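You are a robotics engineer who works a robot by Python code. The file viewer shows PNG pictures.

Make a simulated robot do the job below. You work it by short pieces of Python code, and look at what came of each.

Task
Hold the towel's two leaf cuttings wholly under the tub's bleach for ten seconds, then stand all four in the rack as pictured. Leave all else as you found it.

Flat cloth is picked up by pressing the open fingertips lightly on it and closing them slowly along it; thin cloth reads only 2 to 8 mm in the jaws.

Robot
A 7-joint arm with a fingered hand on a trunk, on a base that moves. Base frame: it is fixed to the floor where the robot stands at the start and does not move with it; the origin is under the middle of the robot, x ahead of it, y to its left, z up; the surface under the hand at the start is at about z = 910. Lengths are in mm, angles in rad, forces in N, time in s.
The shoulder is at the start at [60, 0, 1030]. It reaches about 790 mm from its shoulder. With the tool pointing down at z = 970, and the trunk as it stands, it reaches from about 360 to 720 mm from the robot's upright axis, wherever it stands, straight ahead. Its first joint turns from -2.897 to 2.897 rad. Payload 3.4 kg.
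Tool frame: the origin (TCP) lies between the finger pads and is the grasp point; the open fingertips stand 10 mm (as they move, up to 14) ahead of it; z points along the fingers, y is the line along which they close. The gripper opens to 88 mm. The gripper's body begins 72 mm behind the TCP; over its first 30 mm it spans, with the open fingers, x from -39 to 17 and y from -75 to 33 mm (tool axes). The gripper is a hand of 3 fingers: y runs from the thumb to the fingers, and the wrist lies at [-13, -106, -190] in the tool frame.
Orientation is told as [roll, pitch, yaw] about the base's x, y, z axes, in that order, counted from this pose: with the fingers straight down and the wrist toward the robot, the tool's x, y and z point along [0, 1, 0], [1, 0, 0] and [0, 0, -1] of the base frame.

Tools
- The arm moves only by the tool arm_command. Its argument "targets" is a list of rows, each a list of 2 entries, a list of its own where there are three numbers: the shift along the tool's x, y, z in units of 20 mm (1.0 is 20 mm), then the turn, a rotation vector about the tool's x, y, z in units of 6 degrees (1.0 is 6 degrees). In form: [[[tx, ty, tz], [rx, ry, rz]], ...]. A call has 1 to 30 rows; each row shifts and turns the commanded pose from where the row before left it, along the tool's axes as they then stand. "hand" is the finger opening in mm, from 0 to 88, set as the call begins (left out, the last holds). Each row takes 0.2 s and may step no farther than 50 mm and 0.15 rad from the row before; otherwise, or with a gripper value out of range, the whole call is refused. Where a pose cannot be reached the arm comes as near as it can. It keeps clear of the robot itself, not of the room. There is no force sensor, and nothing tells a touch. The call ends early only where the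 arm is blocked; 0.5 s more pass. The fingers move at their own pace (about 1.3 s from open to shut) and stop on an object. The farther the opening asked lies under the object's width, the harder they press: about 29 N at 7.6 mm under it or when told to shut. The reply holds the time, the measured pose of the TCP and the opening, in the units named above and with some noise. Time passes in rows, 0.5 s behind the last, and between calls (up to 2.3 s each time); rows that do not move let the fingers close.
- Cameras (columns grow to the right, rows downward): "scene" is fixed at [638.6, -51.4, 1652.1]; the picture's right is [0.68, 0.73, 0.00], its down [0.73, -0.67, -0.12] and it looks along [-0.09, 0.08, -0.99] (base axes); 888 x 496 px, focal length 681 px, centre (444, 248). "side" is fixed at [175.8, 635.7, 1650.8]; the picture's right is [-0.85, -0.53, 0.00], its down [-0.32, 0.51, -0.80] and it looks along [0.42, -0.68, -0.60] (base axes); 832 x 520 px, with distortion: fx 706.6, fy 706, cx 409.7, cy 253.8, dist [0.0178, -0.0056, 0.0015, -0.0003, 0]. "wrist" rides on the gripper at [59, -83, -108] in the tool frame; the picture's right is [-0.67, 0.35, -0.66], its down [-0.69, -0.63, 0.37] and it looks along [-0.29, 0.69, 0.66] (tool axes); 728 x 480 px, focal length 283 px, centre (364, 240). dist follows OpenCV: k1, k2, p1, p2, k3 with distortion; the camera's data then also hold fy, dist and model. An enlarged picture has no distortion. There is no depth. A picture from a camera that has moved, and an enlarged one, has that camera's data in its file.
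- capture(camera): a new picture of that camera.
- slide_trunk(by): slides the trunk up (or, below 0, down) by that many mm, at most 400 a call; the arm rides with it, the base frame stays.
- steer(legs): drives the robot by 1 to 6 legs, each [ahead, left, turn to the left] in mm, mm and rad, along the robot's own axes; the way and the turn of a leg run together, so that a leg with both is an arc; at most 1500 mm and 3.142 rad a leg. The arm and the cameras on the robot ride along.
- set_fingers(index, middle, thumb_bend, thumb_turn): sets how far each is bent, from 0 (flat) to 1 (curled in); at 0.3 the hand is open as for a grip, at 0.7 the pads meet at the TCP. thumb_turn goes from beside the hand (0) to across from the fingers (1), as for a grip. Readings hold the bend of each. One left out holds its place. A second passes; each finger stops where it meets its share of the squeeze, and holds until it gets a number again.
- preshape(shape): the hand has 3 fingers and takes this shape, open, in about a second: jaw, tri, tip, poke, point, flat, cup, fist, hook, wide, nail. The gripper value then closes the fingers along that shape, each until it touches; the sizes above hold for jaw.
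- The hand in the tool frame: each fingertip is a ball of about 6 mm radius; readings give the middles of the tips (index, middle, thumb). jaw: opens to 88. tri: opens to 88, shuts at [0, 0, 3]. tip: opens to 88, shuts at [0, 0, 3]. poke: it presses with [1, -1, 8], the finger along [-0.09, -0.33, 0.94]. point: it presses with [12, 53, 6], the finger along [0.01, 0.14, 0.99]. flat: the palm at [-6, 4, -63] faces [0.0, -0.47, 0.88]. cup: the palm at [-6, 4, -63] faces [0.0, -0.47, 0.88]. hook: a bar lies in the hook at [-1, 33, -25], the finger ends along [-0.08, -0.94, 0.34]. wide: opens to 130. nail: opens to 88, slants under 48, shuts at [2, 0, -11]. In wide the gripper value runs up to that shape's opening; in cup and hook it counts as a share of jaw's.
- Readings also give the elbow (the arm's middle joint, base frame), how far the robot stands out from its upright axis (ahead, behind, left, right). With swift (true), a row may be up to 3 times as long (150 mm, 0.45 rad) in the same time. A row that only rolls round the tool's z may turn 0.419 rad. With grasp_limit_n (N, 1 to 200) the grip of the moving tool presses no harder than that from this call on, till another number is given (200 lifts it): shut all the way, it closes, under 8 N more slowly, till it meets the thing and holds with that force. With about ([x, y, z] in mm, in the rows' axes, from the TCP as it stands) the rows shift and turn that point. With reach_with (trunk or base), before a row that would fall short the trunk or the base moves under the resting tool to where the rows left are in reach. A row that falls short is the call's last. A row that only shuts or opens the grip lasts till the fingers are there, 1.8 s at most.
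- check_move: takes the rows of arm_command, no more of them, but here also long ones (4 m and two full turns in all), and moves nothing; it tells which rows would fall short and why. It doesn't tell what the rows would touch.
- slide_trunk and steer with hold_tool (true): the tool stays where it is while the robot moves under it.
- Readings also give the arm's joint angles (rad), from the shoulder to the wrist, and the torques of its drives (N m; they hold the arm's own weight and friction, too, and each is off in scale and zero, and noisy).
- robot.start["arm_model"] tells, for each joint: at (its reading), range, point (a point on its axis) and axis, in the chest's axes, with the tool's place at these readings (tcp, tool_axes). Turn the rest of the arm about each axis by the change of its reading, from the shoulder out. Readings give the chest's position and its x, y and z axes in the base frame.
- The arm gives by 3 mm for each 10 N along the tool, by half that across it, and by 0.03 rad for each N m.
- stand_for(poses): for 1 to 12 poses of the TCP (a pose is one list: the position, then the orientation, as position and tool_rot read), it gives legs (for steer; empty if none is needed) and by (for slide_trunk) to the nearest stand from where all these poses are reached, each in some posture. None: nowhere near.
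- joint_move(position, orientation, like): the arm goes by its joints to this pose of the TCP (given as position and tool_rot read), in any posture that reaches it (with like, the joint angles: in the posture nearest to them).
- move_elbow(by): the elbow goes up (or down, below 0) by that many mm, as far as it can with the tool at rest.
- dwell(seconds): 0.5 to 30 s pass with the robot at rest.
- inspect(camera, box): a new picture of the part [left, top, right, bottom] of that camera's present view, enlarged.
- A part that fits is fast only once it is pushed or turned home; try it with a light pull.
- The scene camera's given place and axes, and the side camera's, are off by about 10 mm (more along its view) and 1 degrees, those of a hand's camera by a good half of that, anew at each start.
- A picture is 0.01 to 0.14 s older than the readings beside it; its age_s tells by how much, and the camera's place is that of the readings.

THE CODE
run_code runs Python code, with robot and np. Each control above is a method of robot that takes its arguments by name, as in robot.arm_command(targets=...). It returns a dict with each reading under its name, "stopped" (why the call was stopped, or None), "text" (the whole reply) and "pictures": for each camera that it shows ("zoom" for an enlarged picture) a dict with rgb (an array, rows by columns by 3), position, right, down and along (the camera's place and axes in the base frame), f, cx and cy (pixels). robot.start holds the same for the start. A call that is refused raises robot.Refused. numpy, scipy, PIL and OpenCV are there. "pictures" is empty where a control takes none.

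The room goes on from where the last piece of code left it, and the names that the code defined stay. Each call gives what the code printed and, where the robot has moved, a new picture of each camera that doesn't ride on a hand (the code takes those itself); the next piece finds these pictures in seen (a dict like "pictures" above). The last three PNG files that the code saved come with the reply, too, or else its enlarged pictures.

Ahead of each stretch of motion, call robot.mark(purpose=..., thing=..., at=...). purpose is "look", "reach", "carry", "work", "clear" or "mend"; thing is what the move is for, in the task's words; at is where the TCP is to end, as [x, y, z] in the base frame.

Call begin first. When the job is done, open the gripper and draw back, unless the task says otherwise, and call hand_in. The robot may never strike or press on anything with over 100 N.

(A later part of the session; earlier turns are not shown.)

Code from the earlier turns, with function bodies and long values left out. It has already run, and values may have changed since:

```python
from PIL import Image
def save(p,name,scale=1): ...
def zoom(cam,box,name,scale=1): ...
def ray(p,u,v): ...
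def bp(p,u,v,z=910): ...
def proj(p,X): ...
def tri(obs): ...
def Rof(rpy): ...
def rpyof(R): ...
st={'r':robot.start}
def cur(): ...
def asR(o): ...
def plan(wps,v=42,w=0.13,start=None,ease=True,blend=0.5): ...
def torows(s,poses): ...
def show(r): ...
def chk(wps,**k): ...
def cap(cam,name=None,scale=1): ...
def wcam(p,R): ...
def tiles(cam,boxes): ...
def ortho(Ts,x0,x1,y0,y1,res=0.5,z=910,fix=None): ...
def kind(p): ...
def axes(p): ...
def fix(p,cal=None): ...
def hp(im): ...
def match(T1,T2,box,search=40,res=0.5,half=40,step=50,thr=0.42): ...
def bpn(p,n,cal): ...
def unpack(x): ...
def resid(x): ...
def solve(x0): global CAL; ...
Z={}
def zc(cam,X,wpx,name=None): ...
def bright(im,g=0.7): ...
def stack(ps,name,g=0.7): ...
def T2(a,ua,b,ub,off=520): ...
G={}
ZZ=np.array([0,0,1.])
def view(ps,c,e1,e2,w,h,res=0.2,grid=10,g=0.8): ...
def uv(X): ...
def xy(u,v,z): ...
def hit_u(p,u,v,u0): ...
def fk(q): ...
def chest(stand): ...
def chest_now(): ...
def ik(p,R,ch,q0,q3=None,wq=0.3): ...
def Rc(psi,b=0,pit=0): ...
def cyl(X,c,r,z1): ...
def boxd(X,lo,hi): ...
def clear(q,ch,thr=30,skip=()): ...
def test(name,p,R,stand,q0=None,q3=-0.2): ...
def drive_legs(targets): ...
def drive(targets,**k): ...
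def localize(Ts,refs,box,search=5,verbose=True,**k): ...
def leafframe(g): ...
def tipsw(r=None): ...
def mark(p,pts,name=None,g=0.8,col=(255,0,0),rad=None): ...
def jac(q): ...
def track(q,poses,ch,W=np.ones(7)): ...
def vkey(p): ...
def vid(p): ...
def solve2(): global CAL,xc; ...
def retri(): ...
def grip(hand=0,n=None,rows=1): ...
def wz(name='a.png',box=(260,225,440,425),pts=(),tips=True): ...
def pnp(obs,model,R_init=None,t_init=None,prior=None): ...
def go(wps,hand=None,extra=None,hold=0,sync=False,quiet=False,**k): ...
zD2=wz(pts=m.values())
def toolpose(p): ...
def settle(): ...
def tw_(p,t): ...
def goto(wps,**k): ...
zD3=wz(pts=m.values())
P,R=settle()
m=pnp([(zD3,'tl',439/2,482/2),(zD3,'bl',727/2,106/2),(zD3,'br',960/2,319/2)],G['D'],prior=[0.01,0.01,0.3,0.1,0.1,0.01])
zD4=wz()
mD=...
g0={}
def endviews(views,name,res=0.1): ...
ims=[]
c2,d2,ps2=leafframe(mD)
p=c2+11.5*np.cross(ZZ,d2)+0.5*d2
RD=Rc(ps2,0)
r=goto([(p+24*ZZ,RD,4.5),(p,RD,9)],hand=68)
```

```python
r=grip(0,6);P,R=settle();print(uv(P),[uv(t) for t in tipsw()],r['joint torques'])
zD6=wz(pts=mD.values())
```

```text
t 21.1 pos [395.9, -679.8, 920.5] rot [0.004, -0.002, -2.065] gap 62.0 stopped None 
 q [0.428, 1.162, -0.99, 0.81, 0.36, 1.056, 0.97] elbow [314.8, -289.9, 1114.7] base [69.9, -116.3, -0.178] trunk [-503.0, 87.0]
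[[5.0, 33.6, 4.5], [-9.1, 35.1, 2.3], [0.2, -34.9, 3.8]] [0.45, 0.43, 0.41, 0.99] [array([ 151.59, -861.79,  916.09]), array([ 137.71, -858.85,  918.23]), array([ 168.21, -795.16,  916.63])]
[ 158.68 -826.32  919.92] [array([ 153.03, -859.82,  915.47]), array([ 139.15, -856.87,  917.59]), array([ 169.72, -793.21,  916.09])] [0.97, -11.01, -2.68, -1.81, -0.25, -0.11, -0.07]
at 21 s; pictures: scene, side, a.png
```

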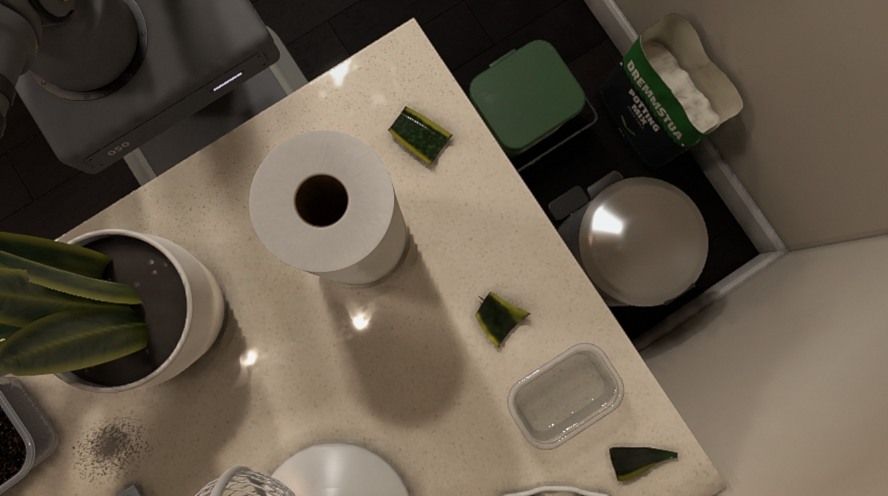

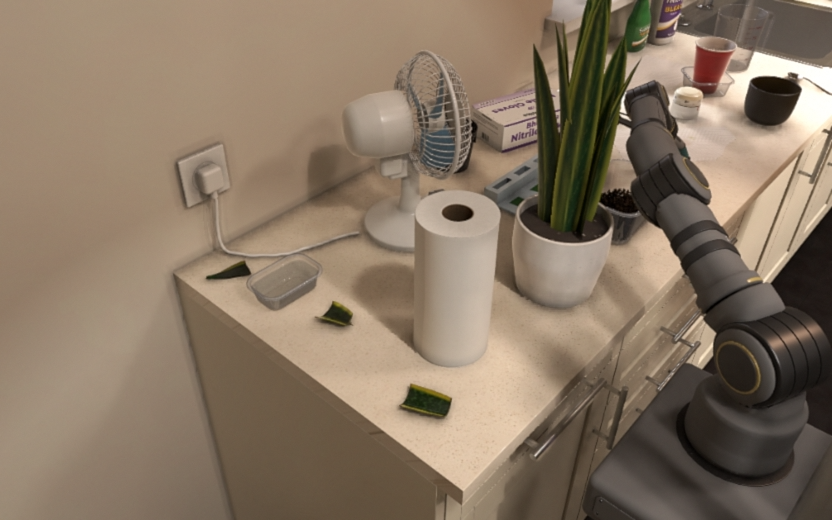

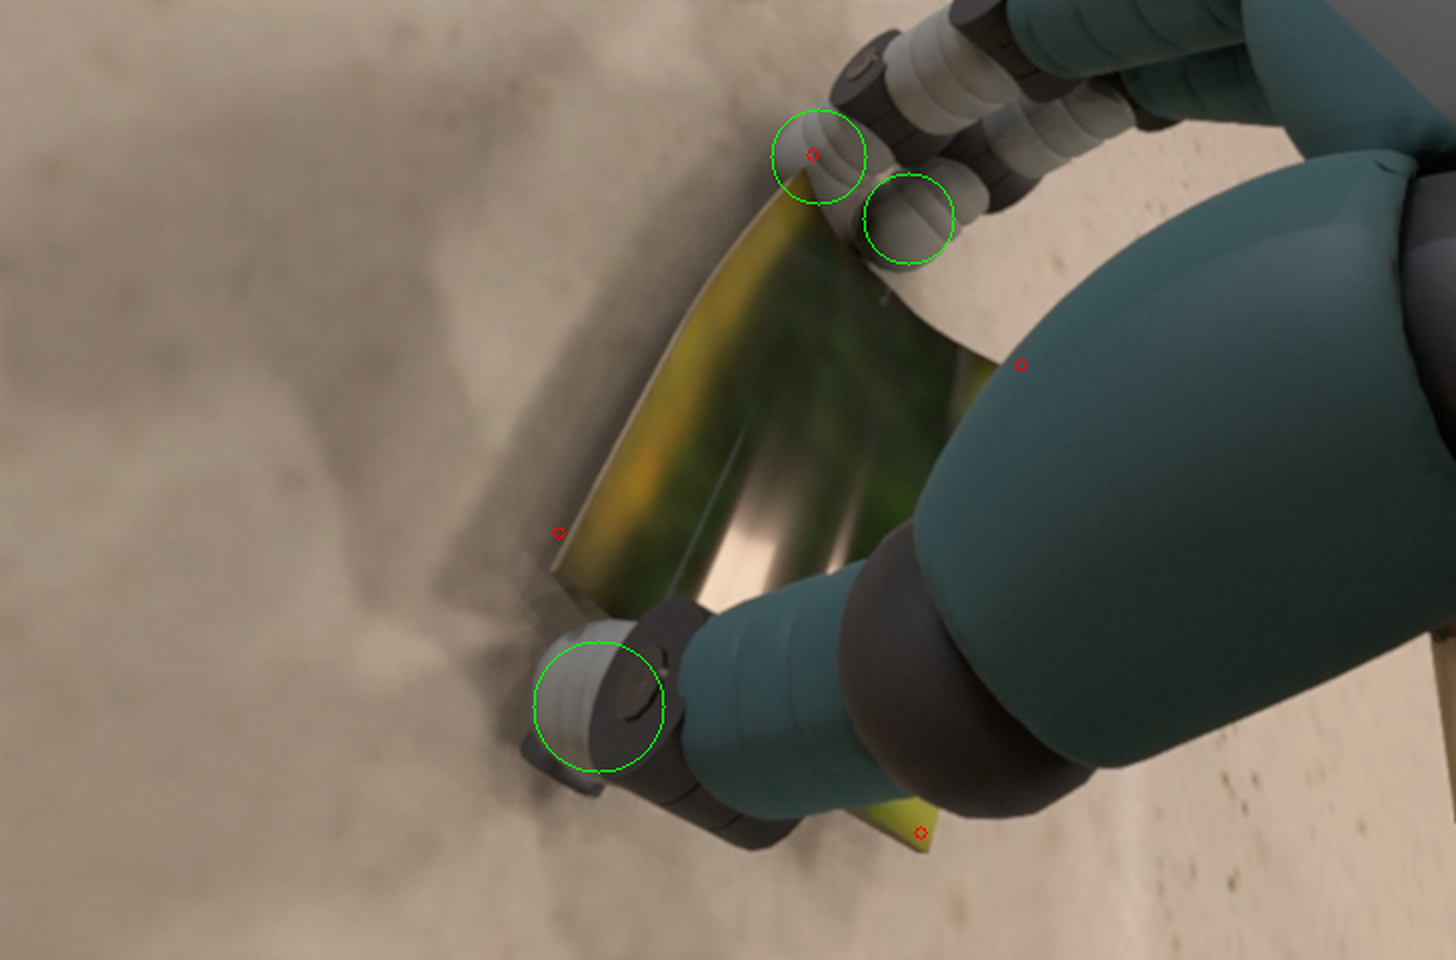

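```python
robot.mark(purpose='carry',thing='square leaf cutting',at=xy(436,-96,990).tolist())
r=grip(0,6,rows=2);P,R=settle();print(uv(P))
if r['finger_gap']>50.5:
    r=goto([(P+10*ZZ,RD,5),(P+25*ZZ,RD,10)]);print(r['fingertips'])
zD7=wz()
```

```text
t 21.8 pos [395.9, -679.8, 920.6] rot [0.004, -0.002, -2.065] gap 57.9 stopped None 
 q [0.428, 1.162, -0.99, 0.81, 0.36, 1.058, 0.97] elbow [314.8, -289.9, 1114.7] base [69.9, -116.3, -0.178] trunk [-503.0, 87.0]
[[5.5, 32.9, 4.6], [-8.1, 32.2, 2.3], [-0.3, -33.6, 3.8]] [0.46, 0.46, 0.42, 0.99] [array([ 152.28, -861.28,  916.09]), array([ 139.56, -856.4 ,  918.33]), array([ 167.33, -796.24,  916.73])]
[ 158.62 -826.44  920.  ]
t 23.4 stopped None gap 33.8 q [0.463, 1.147, -0.99, 0.73, 0.351, 1.133, 0.956] 
 uv [ 157.84 -828.44  944.53] err [-0.78 -2.   -0.47] rot err [ 0.08  0.06 -0.09] elbow [   1. -466. 1119.] 
 tips [[156.1, -850.3, 941.2], [141.9, -848.8, 941.0], [165.3, -807.3, 942.8]] tq [0.12, -13.59, -3.38, -3.32, -0.33, -0.28, -0.01]
[[5.1, 21.3, 3.3], [-8.8, 24.3, 3.5], [0.5, -22.4, 1.7]]
at 24 s; pictures: scene, side, a.png
```

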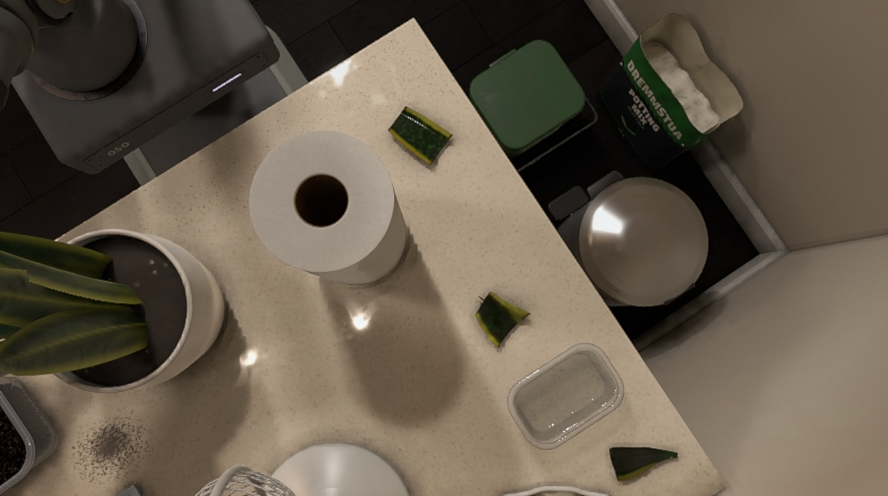

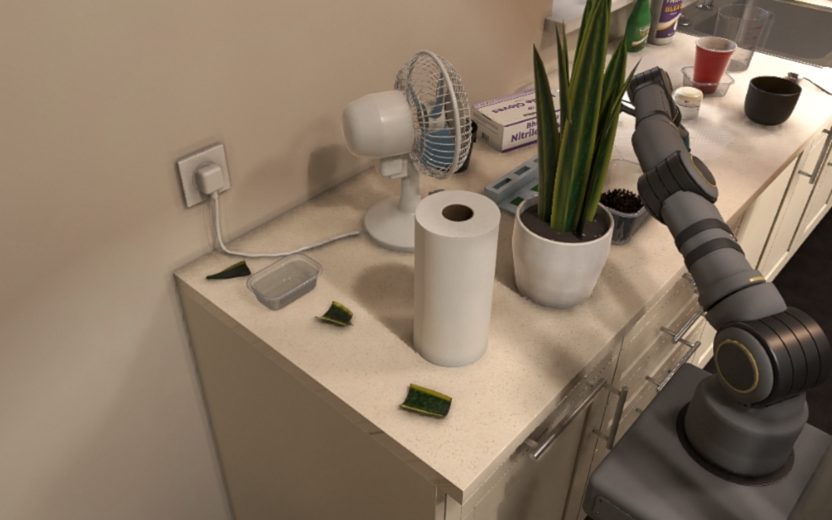

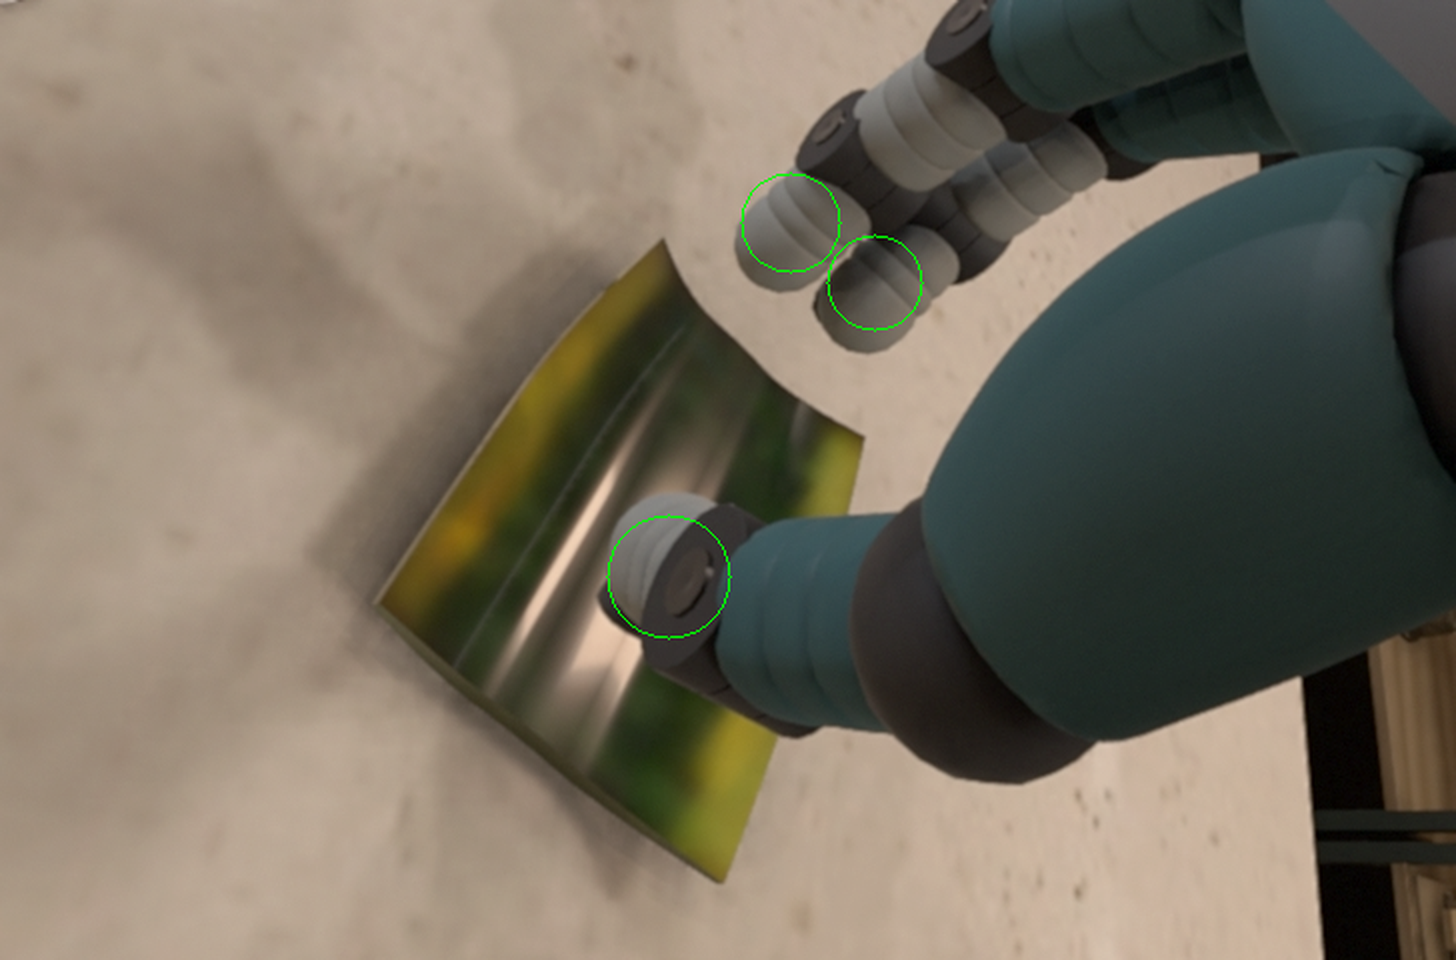

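```python
mD=pnp([(zD7,'tl',375/2,603/2),(zD7,'bl',664/2,238/2),(zD7,'br',864/2,437/2),(zD7,'tr',723/2,882/2)],G['D'],prior=[0.01,0.01,0.3,0.1,0.1,0.01])
c2,d2,ps2=leafframe(mD);print(uv(c2),ps2);p=c2+10.5*np.cross(ZZ,d2)+0.5*d2;p[2]=919.0;RD=Rc(ps2,0)
robot.mark(purpose='mend',thing='square leaf cutting',at=p.tolist())
r=goto([(p+17*ZZ,RD,2.5),(p,RD,7)],hand=64,extra={'grasp_limit_n':10})
print(r['fingertips'])
zD5=wz(pts=mD.values())
```

```text
pnp res mm [0.06, -0.05, -0.03, 0.08, 0.03, -0.12, -0.05, 0.09] x [8.65, 13.03, -0.0, -0.43, 0.04, 0.07]
[ 149.85 -820.65  919.83] -109.11066565440227
t 25.7 stopped None gap 64.4 q [0.431, 1.173, -0.988, 0.785, 0.347, 1.084, 0.995] 
 uv [ 159.69 -824.82  919.14] err [ 0.08 -0.26  0.14] rot err [0.01 0.15 0.22] elbow [   8. -462. 1114.] 
 tips [[152.4, -862.6, 914.6], [139.6, -857.8, 916.1], [173.6, -788.4, 916.9]] tq [-0.03, -11.26, -2.86, -1.93, -0.05, -0.03, 0.03]
[[5.4, 38.1, 4.6], [-8.3, 37.7, 3.1], [1.4, -39.0, 2.2]]
at 26 s; pictures: scene, side, a.png
```

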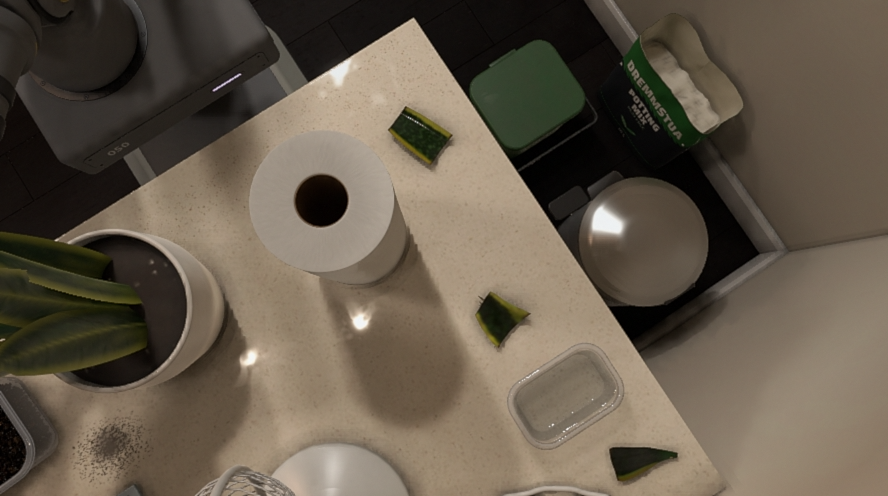

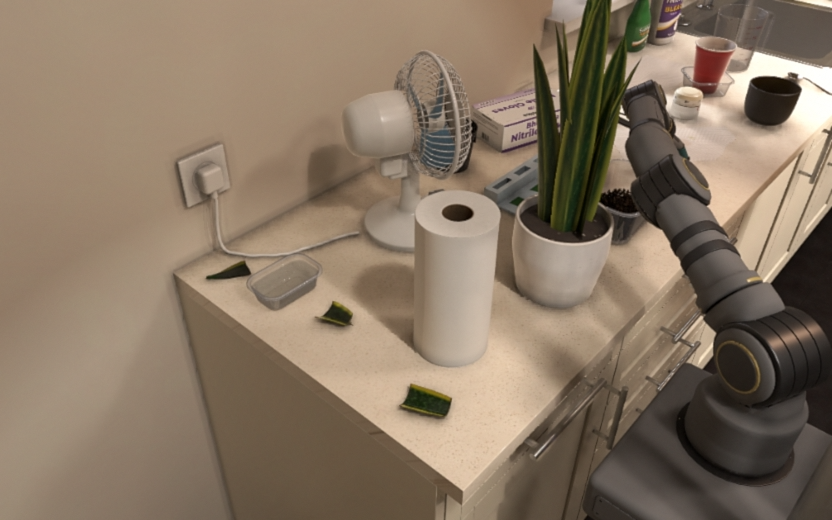

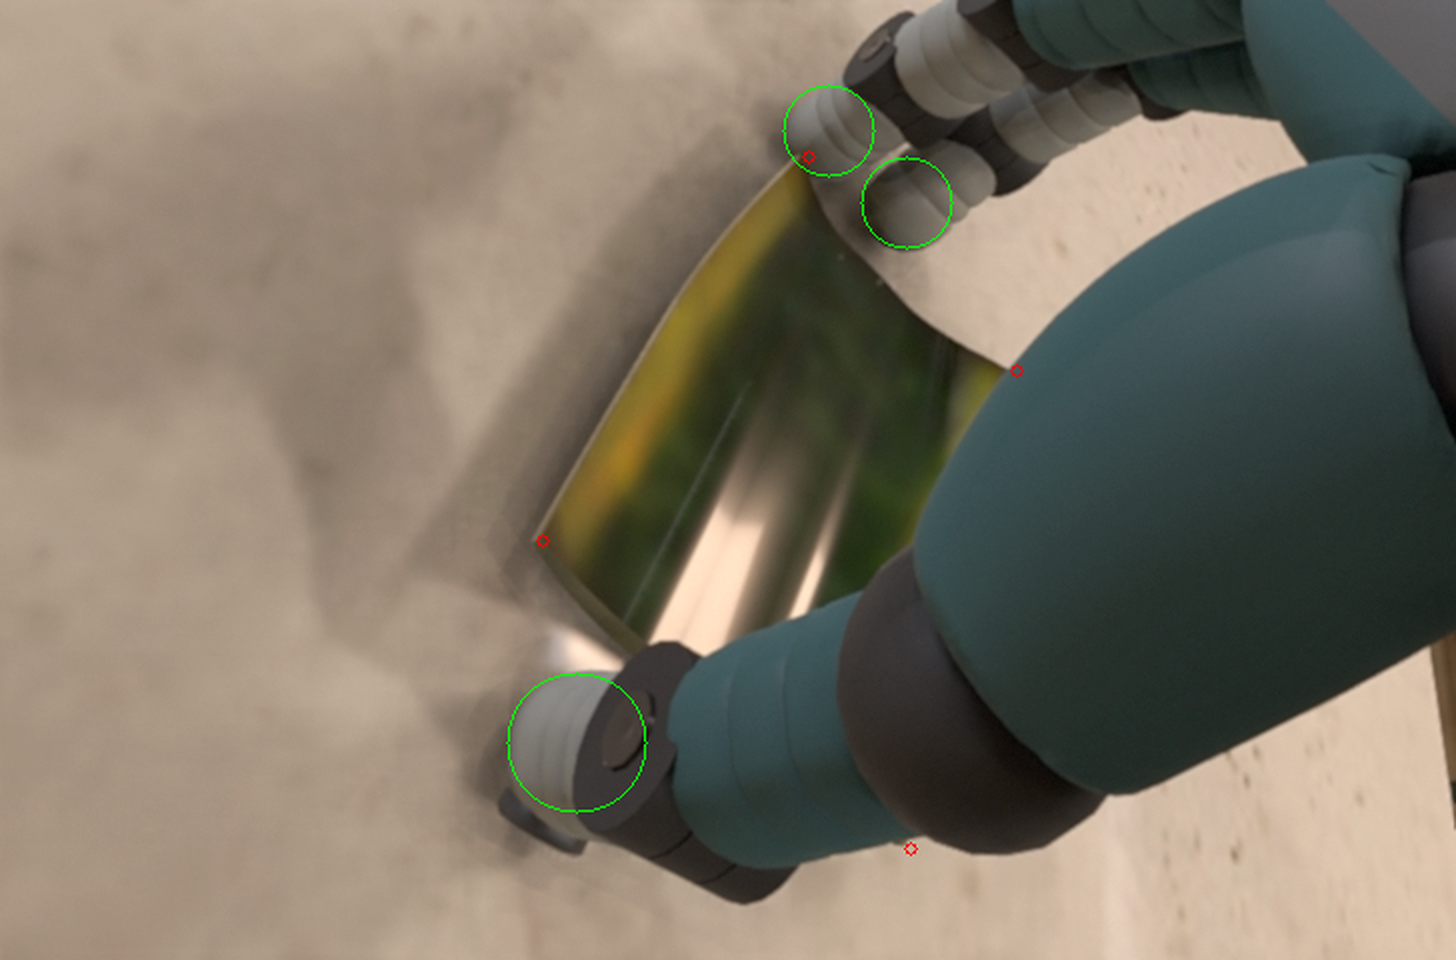

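```python
z0=[[0,0,0],[0,0,0]]
r=robot.arm_command(targets=[[[0,0,-0.6/20],[0,0,0]]]+[z0]*4,hand=0,grasp_limit_n=10);st['r']=r;show(r);print(r['fingertips'],r['bend'],r['joint torques'])
P,R=settle();print(uv(P),[uv(t) for t in tipsw()])
zD6=wz(pts=mD.values())
```

```text
t 27.3 pos [398.4, -676.8, 919.9] rot [0.0, 0.002, -2.081] gap 47.8 stopped None 
 q [0.435, 1.171, -0.986, 0.782, 0.349, 1.087, 0.993] elbow [315.8, -293.0, 1114.8] base [69.9, -116.3, -0.178] trunk [-503.0, 87.0]
[[4.6, 29.8, 3.2], [-9.3, 29.7, 2.9], [0.5, -30.1, 1.9]] [0.48, 0.48, 0.49, 1.0] [0.31, -11.63, -2.26, -2.5, 0.0, 0.04, -0.07]
[ 159.58 -825.33  920.97] [array([ 154.27, -855.  ,  917.73]), array([ 141.15, -850.4 ,  918.04]), array([ 169.82, -797.01,  919.11])]
at 27 s; pictures: scene, side, a.png
```

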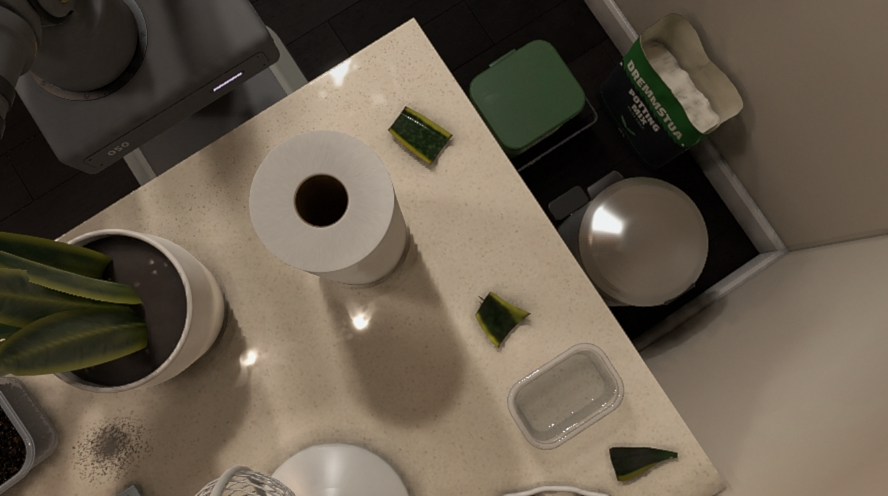

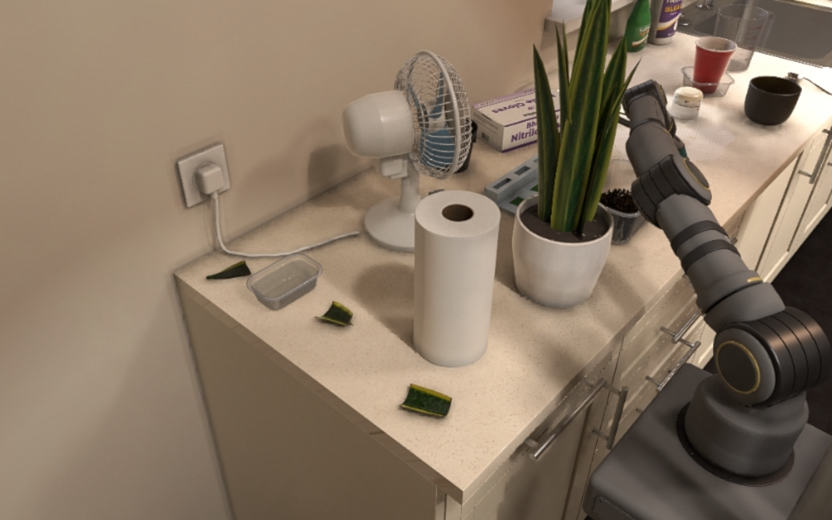

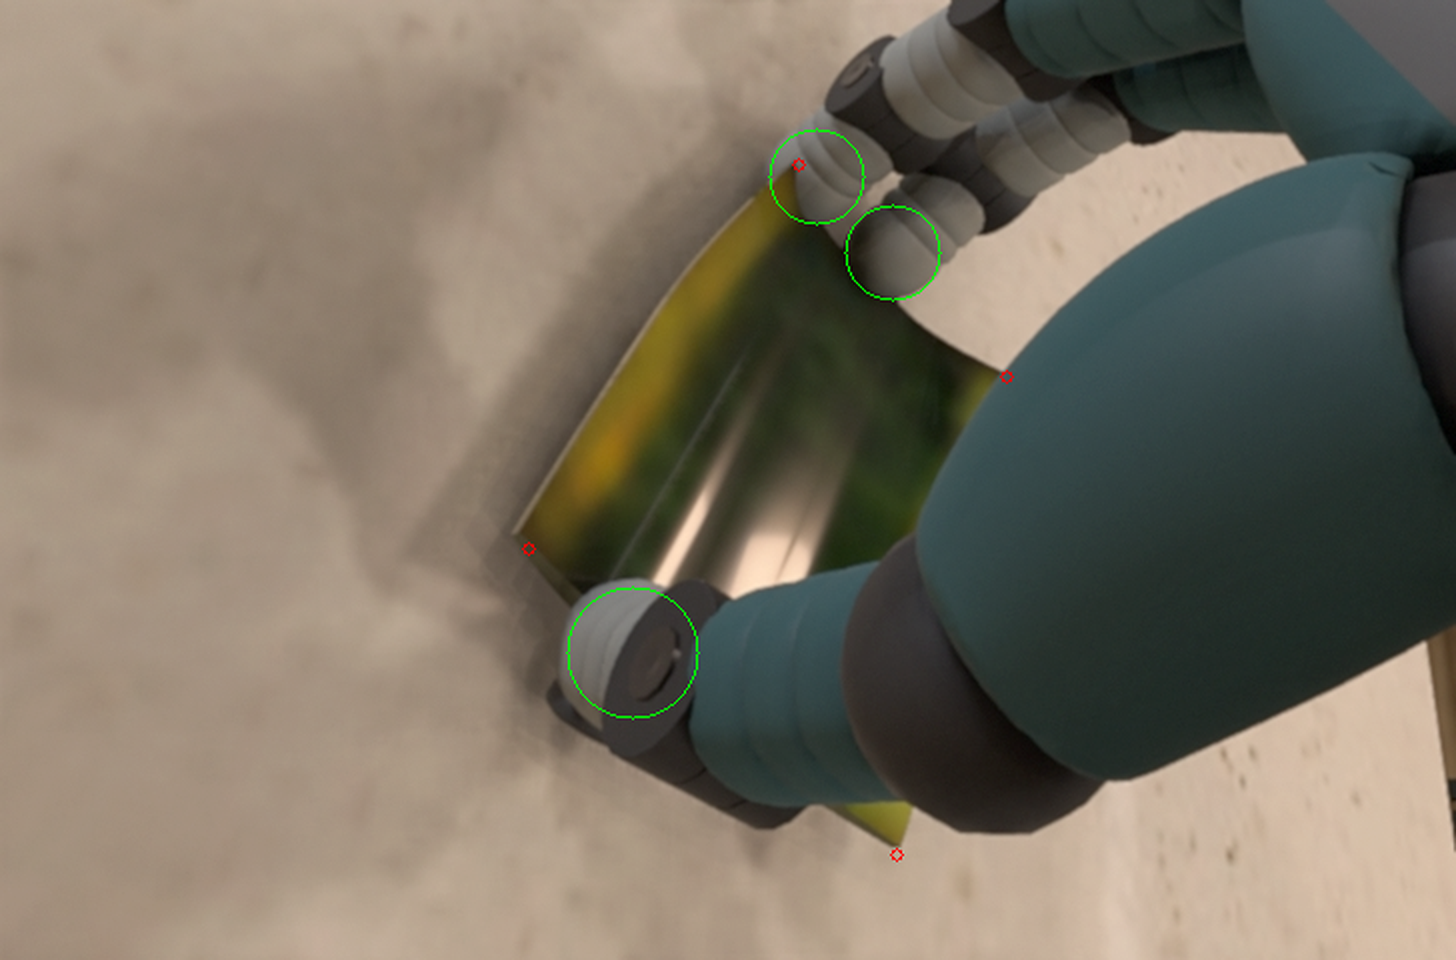

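```python
robot.mark(purpose='carry',thing='square leaf cutting',at=xy(436,-96,990).tolist())
r=robot.arm_command(targets=[[[0,0,-2/20],[0,0,0]]]*2+[[[0,0,-4/20],[0,0,0]]]*2+[z0]);st['r']=r;show(r);print(r['fingertips'],r['bend'],r['joint torques'])
P,R=settle();print(uv(P),[uv(t) for t in tipsw()])
zD7=wz(pts=mD.values())
```

```text
t 28.5 pos [397.8, -677.6, 929.3] rot [-0.003, 0.0, -2.085] gap 42.1 stopped None 
 q [0.44, 1.157, -0.988, 0.768, 0.344, 1.11, 0.986] elbow [312.4, -293.1, 1116.6] base [69.9, -116.3, -0.178] trunk [-503.0, 87.0]
[[4.6, 28.0, 3.0], [-9.2, 27.6, 2.5], [0.4, -26.6, 1.9]] [0.5, 0.5, 0.51, 1.0] [0.25, -13.98, -3.59, -3.52, -0.36, -0.23, -0.04]
[ 157.67 -824.11  930.6 ] [array([ 152.83, -852.07,  927.55]), array([ 139.93, -847.17,  928.11]), array([ 166.75, -799.1 ,  928.72])]
at 28 s; pictures: scene, side, a.png
```

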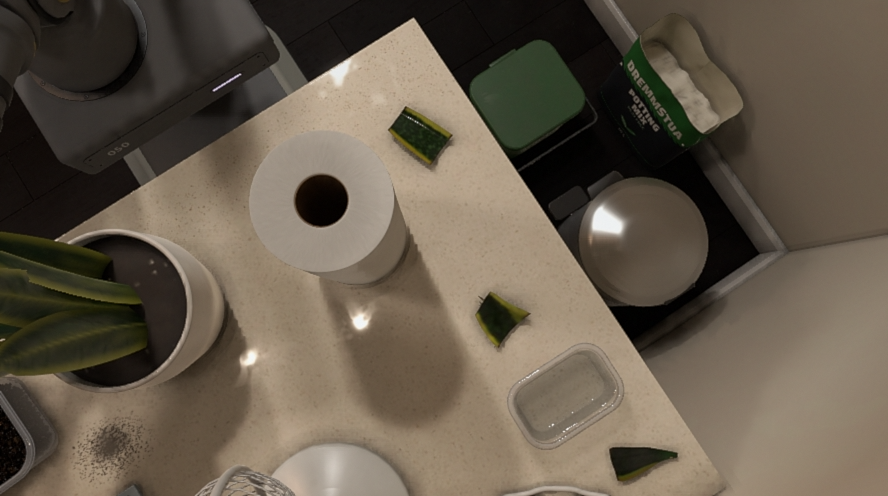

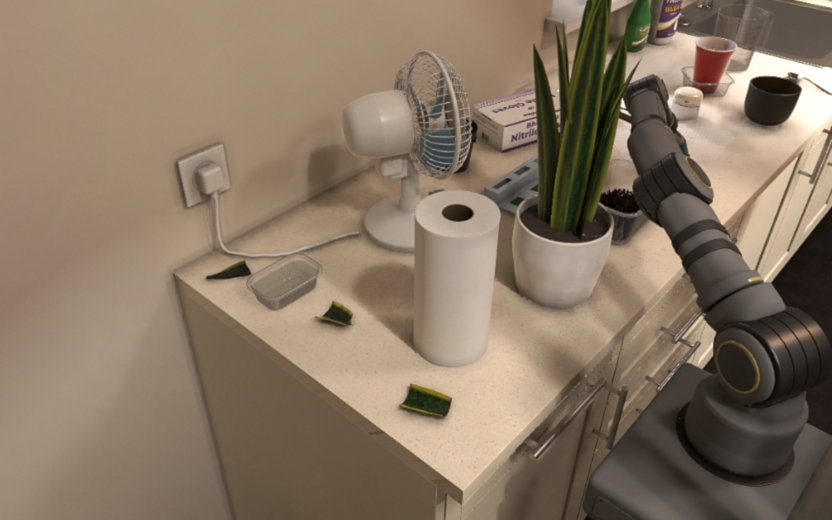

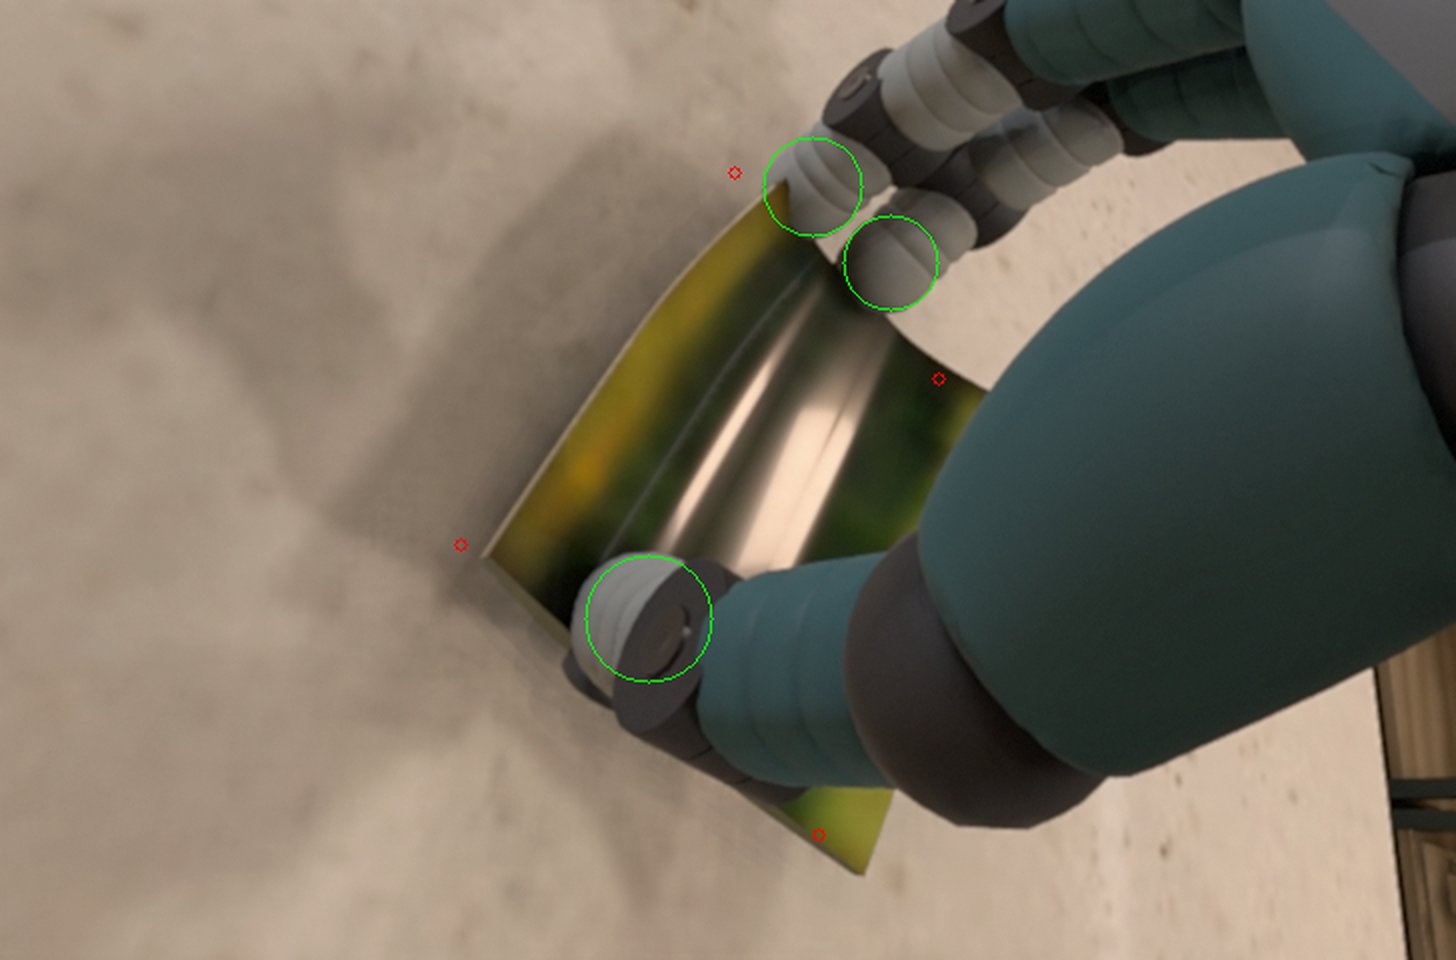

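```python
m7=pnp([(zD7,'tl',484/2,556/2),(zD7,'bl',785/2,180/2),(zD7,'tr',864/2,875/2)],mD,prior=[0.01,0.01,0.01,0.03,0.03,0.01])
for k in m7: print(k,uv(m7[k]),R.T@(m7[k]-P))
m6=pnp([(zD6,'tl',514/2,533/2),(zD6,'bl',795/2,165/2),(zD6,'tr',897/2,847/2),(zD6,'br',1005/2,372/2)],mD,prior=[0.01,0.01,0.01,0.03,0.03,0.01])
P6,R6=toolpose(zD6)
for k in m6: print(k,uv(m6[k]),R6.T@(m6[k]-P6))
z=robot.inspect(camera='wrist',box=[270,320,400,405])['pictures']['zoom'];Image.fromarray(bright(z['rgb'])).resize((1456,960),Image.LANCZOS).save('a.png')
z=robot.inspect(camera='wrist',box=[330,230,451,310])['pictures']['zoom'];Image.fromarray(bright(z['rgb'])).resize((1456,960),Image.LANCZOS).save('b.png')
```

```text
pnp res mm [0.0, -0.0, -0.0, -0.0, -0.0, 0.0] x [-0.41, 3.07, 7.45, -0.18, 2.37, -1.21]
tl [ 182.16 -801.16  923.89] [ 15.66 -29.7    6.66]
bl [ 157.24 -850.74  927.71] [ 8.33 25.3   2.83]
tr [ 135.74 -782.64  927.43] [-34.28 -32.     3.35]
br [ 120.44 -836.26  930.08] [-31.19  23.67   0.63]
pnp res mm [0.3, 0.1, -0.43, -0.33, -0.19, -0.11, 0.33, 0.34] x [0.1, -0.77, -0.57, 0.8, 1.14, -0.53]
tl [ 183.08 -804.05  917.7 ] [ 15.33 -27.74   3.28]
bl [ 159.14 -854.24  918.69] [ 8.96 27.5   2.23]
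tr [ 136.16 -786.65  920.31] [-34.7  -28.99   0.74]
br [ 121.97 -840.64  920.33] [-30.62  26.69   0.64]
at 28 s; pictures: a.png, b.png
```

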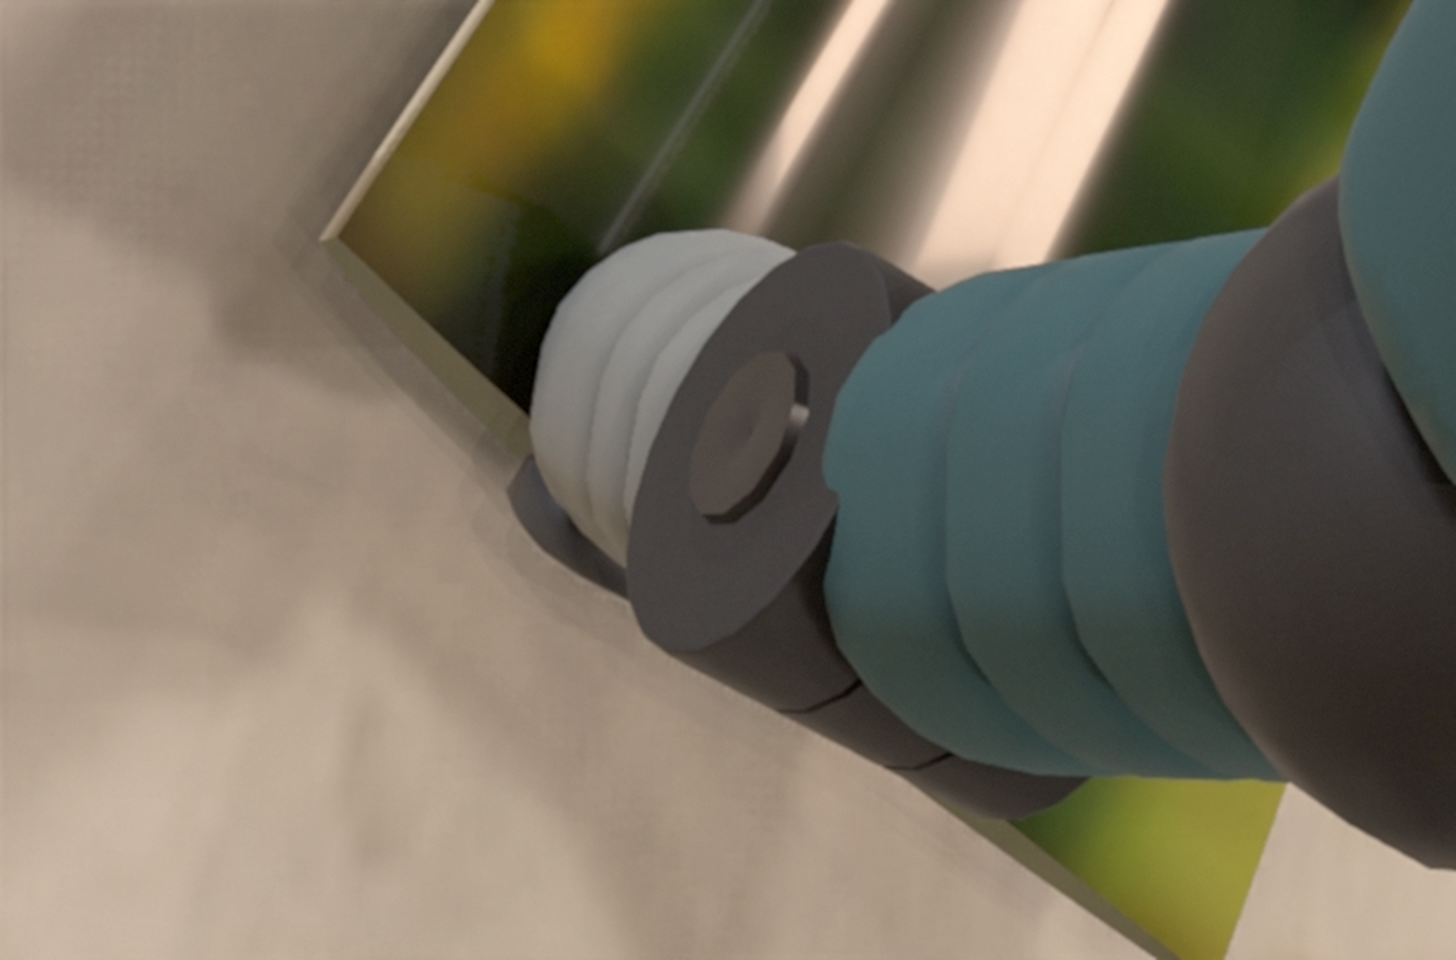

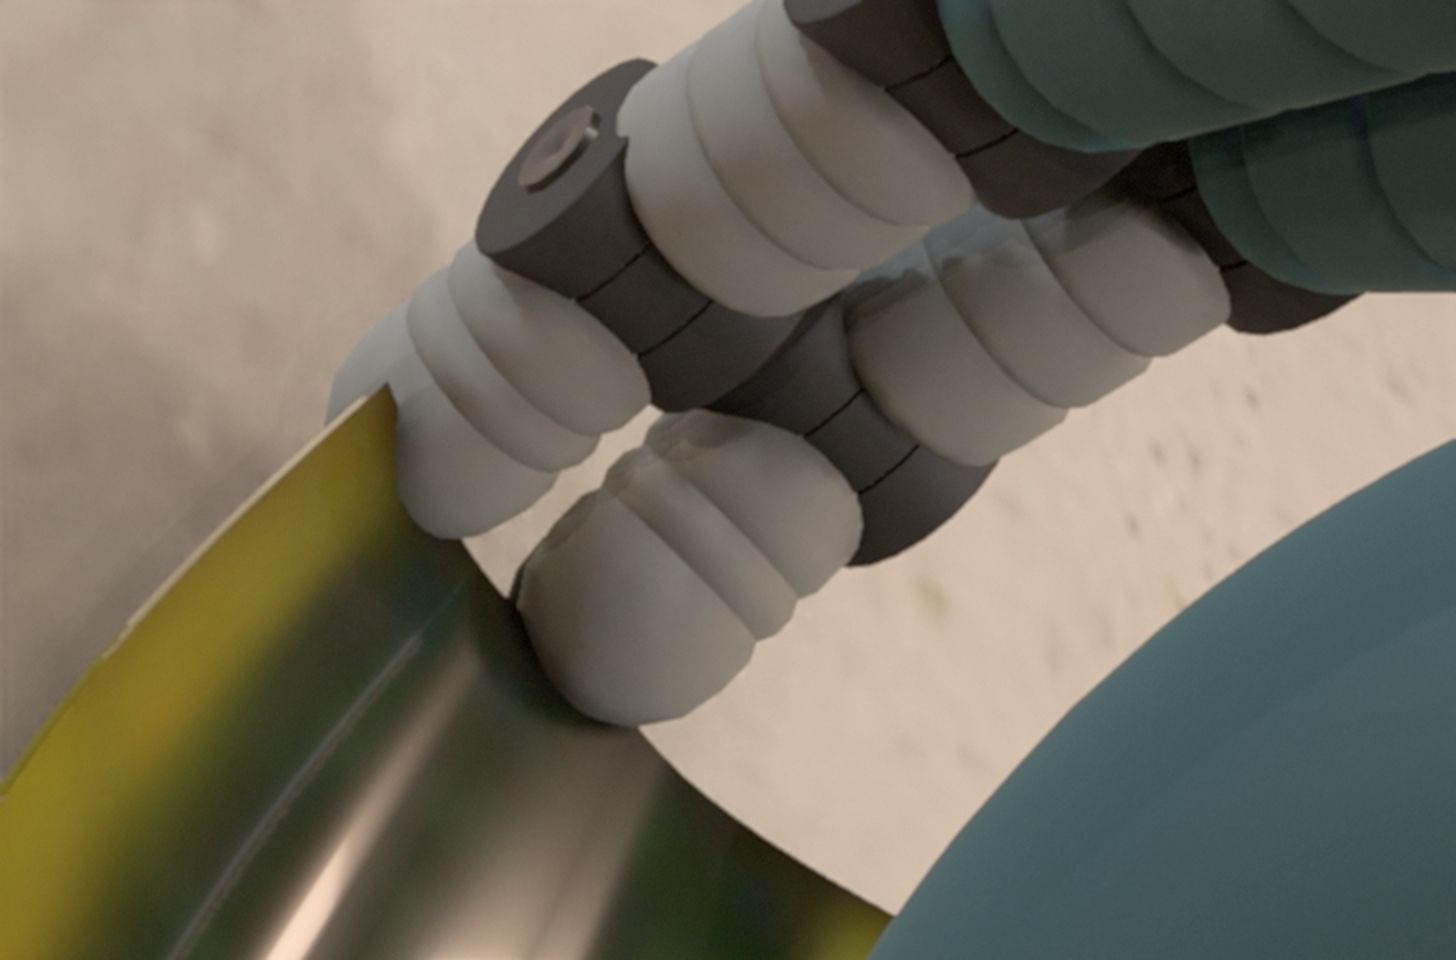

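```python
r=robot.dwell(seconds=1.5);st['r']=r;show(r);print(r['fingertips'],r['bend'])
P,R=settle();zD8=wz(pts=m7.values())
```

```text
t 30.0 pos [397.9, -677.6, 929.4] rot [-0.004, 0.002, -2.081] gap 42.1 stopped None 
 q [0.44, 1.157, -0.988, 0.768, 0.344, 1.108, 0.986] elbow [312.4, -293.1, 1116.6] base [69.9, -116.3, -0.178] trunk [-503.0, 87.0]
[[4.6, 28.0, 3.0], [-9.2, 27.6, 2.5], [-1.1, -26.8, 1.8]] [0.5, 0.5, 0.53, 1.0]
at 30 s; pictures: scene, side, a.png
```

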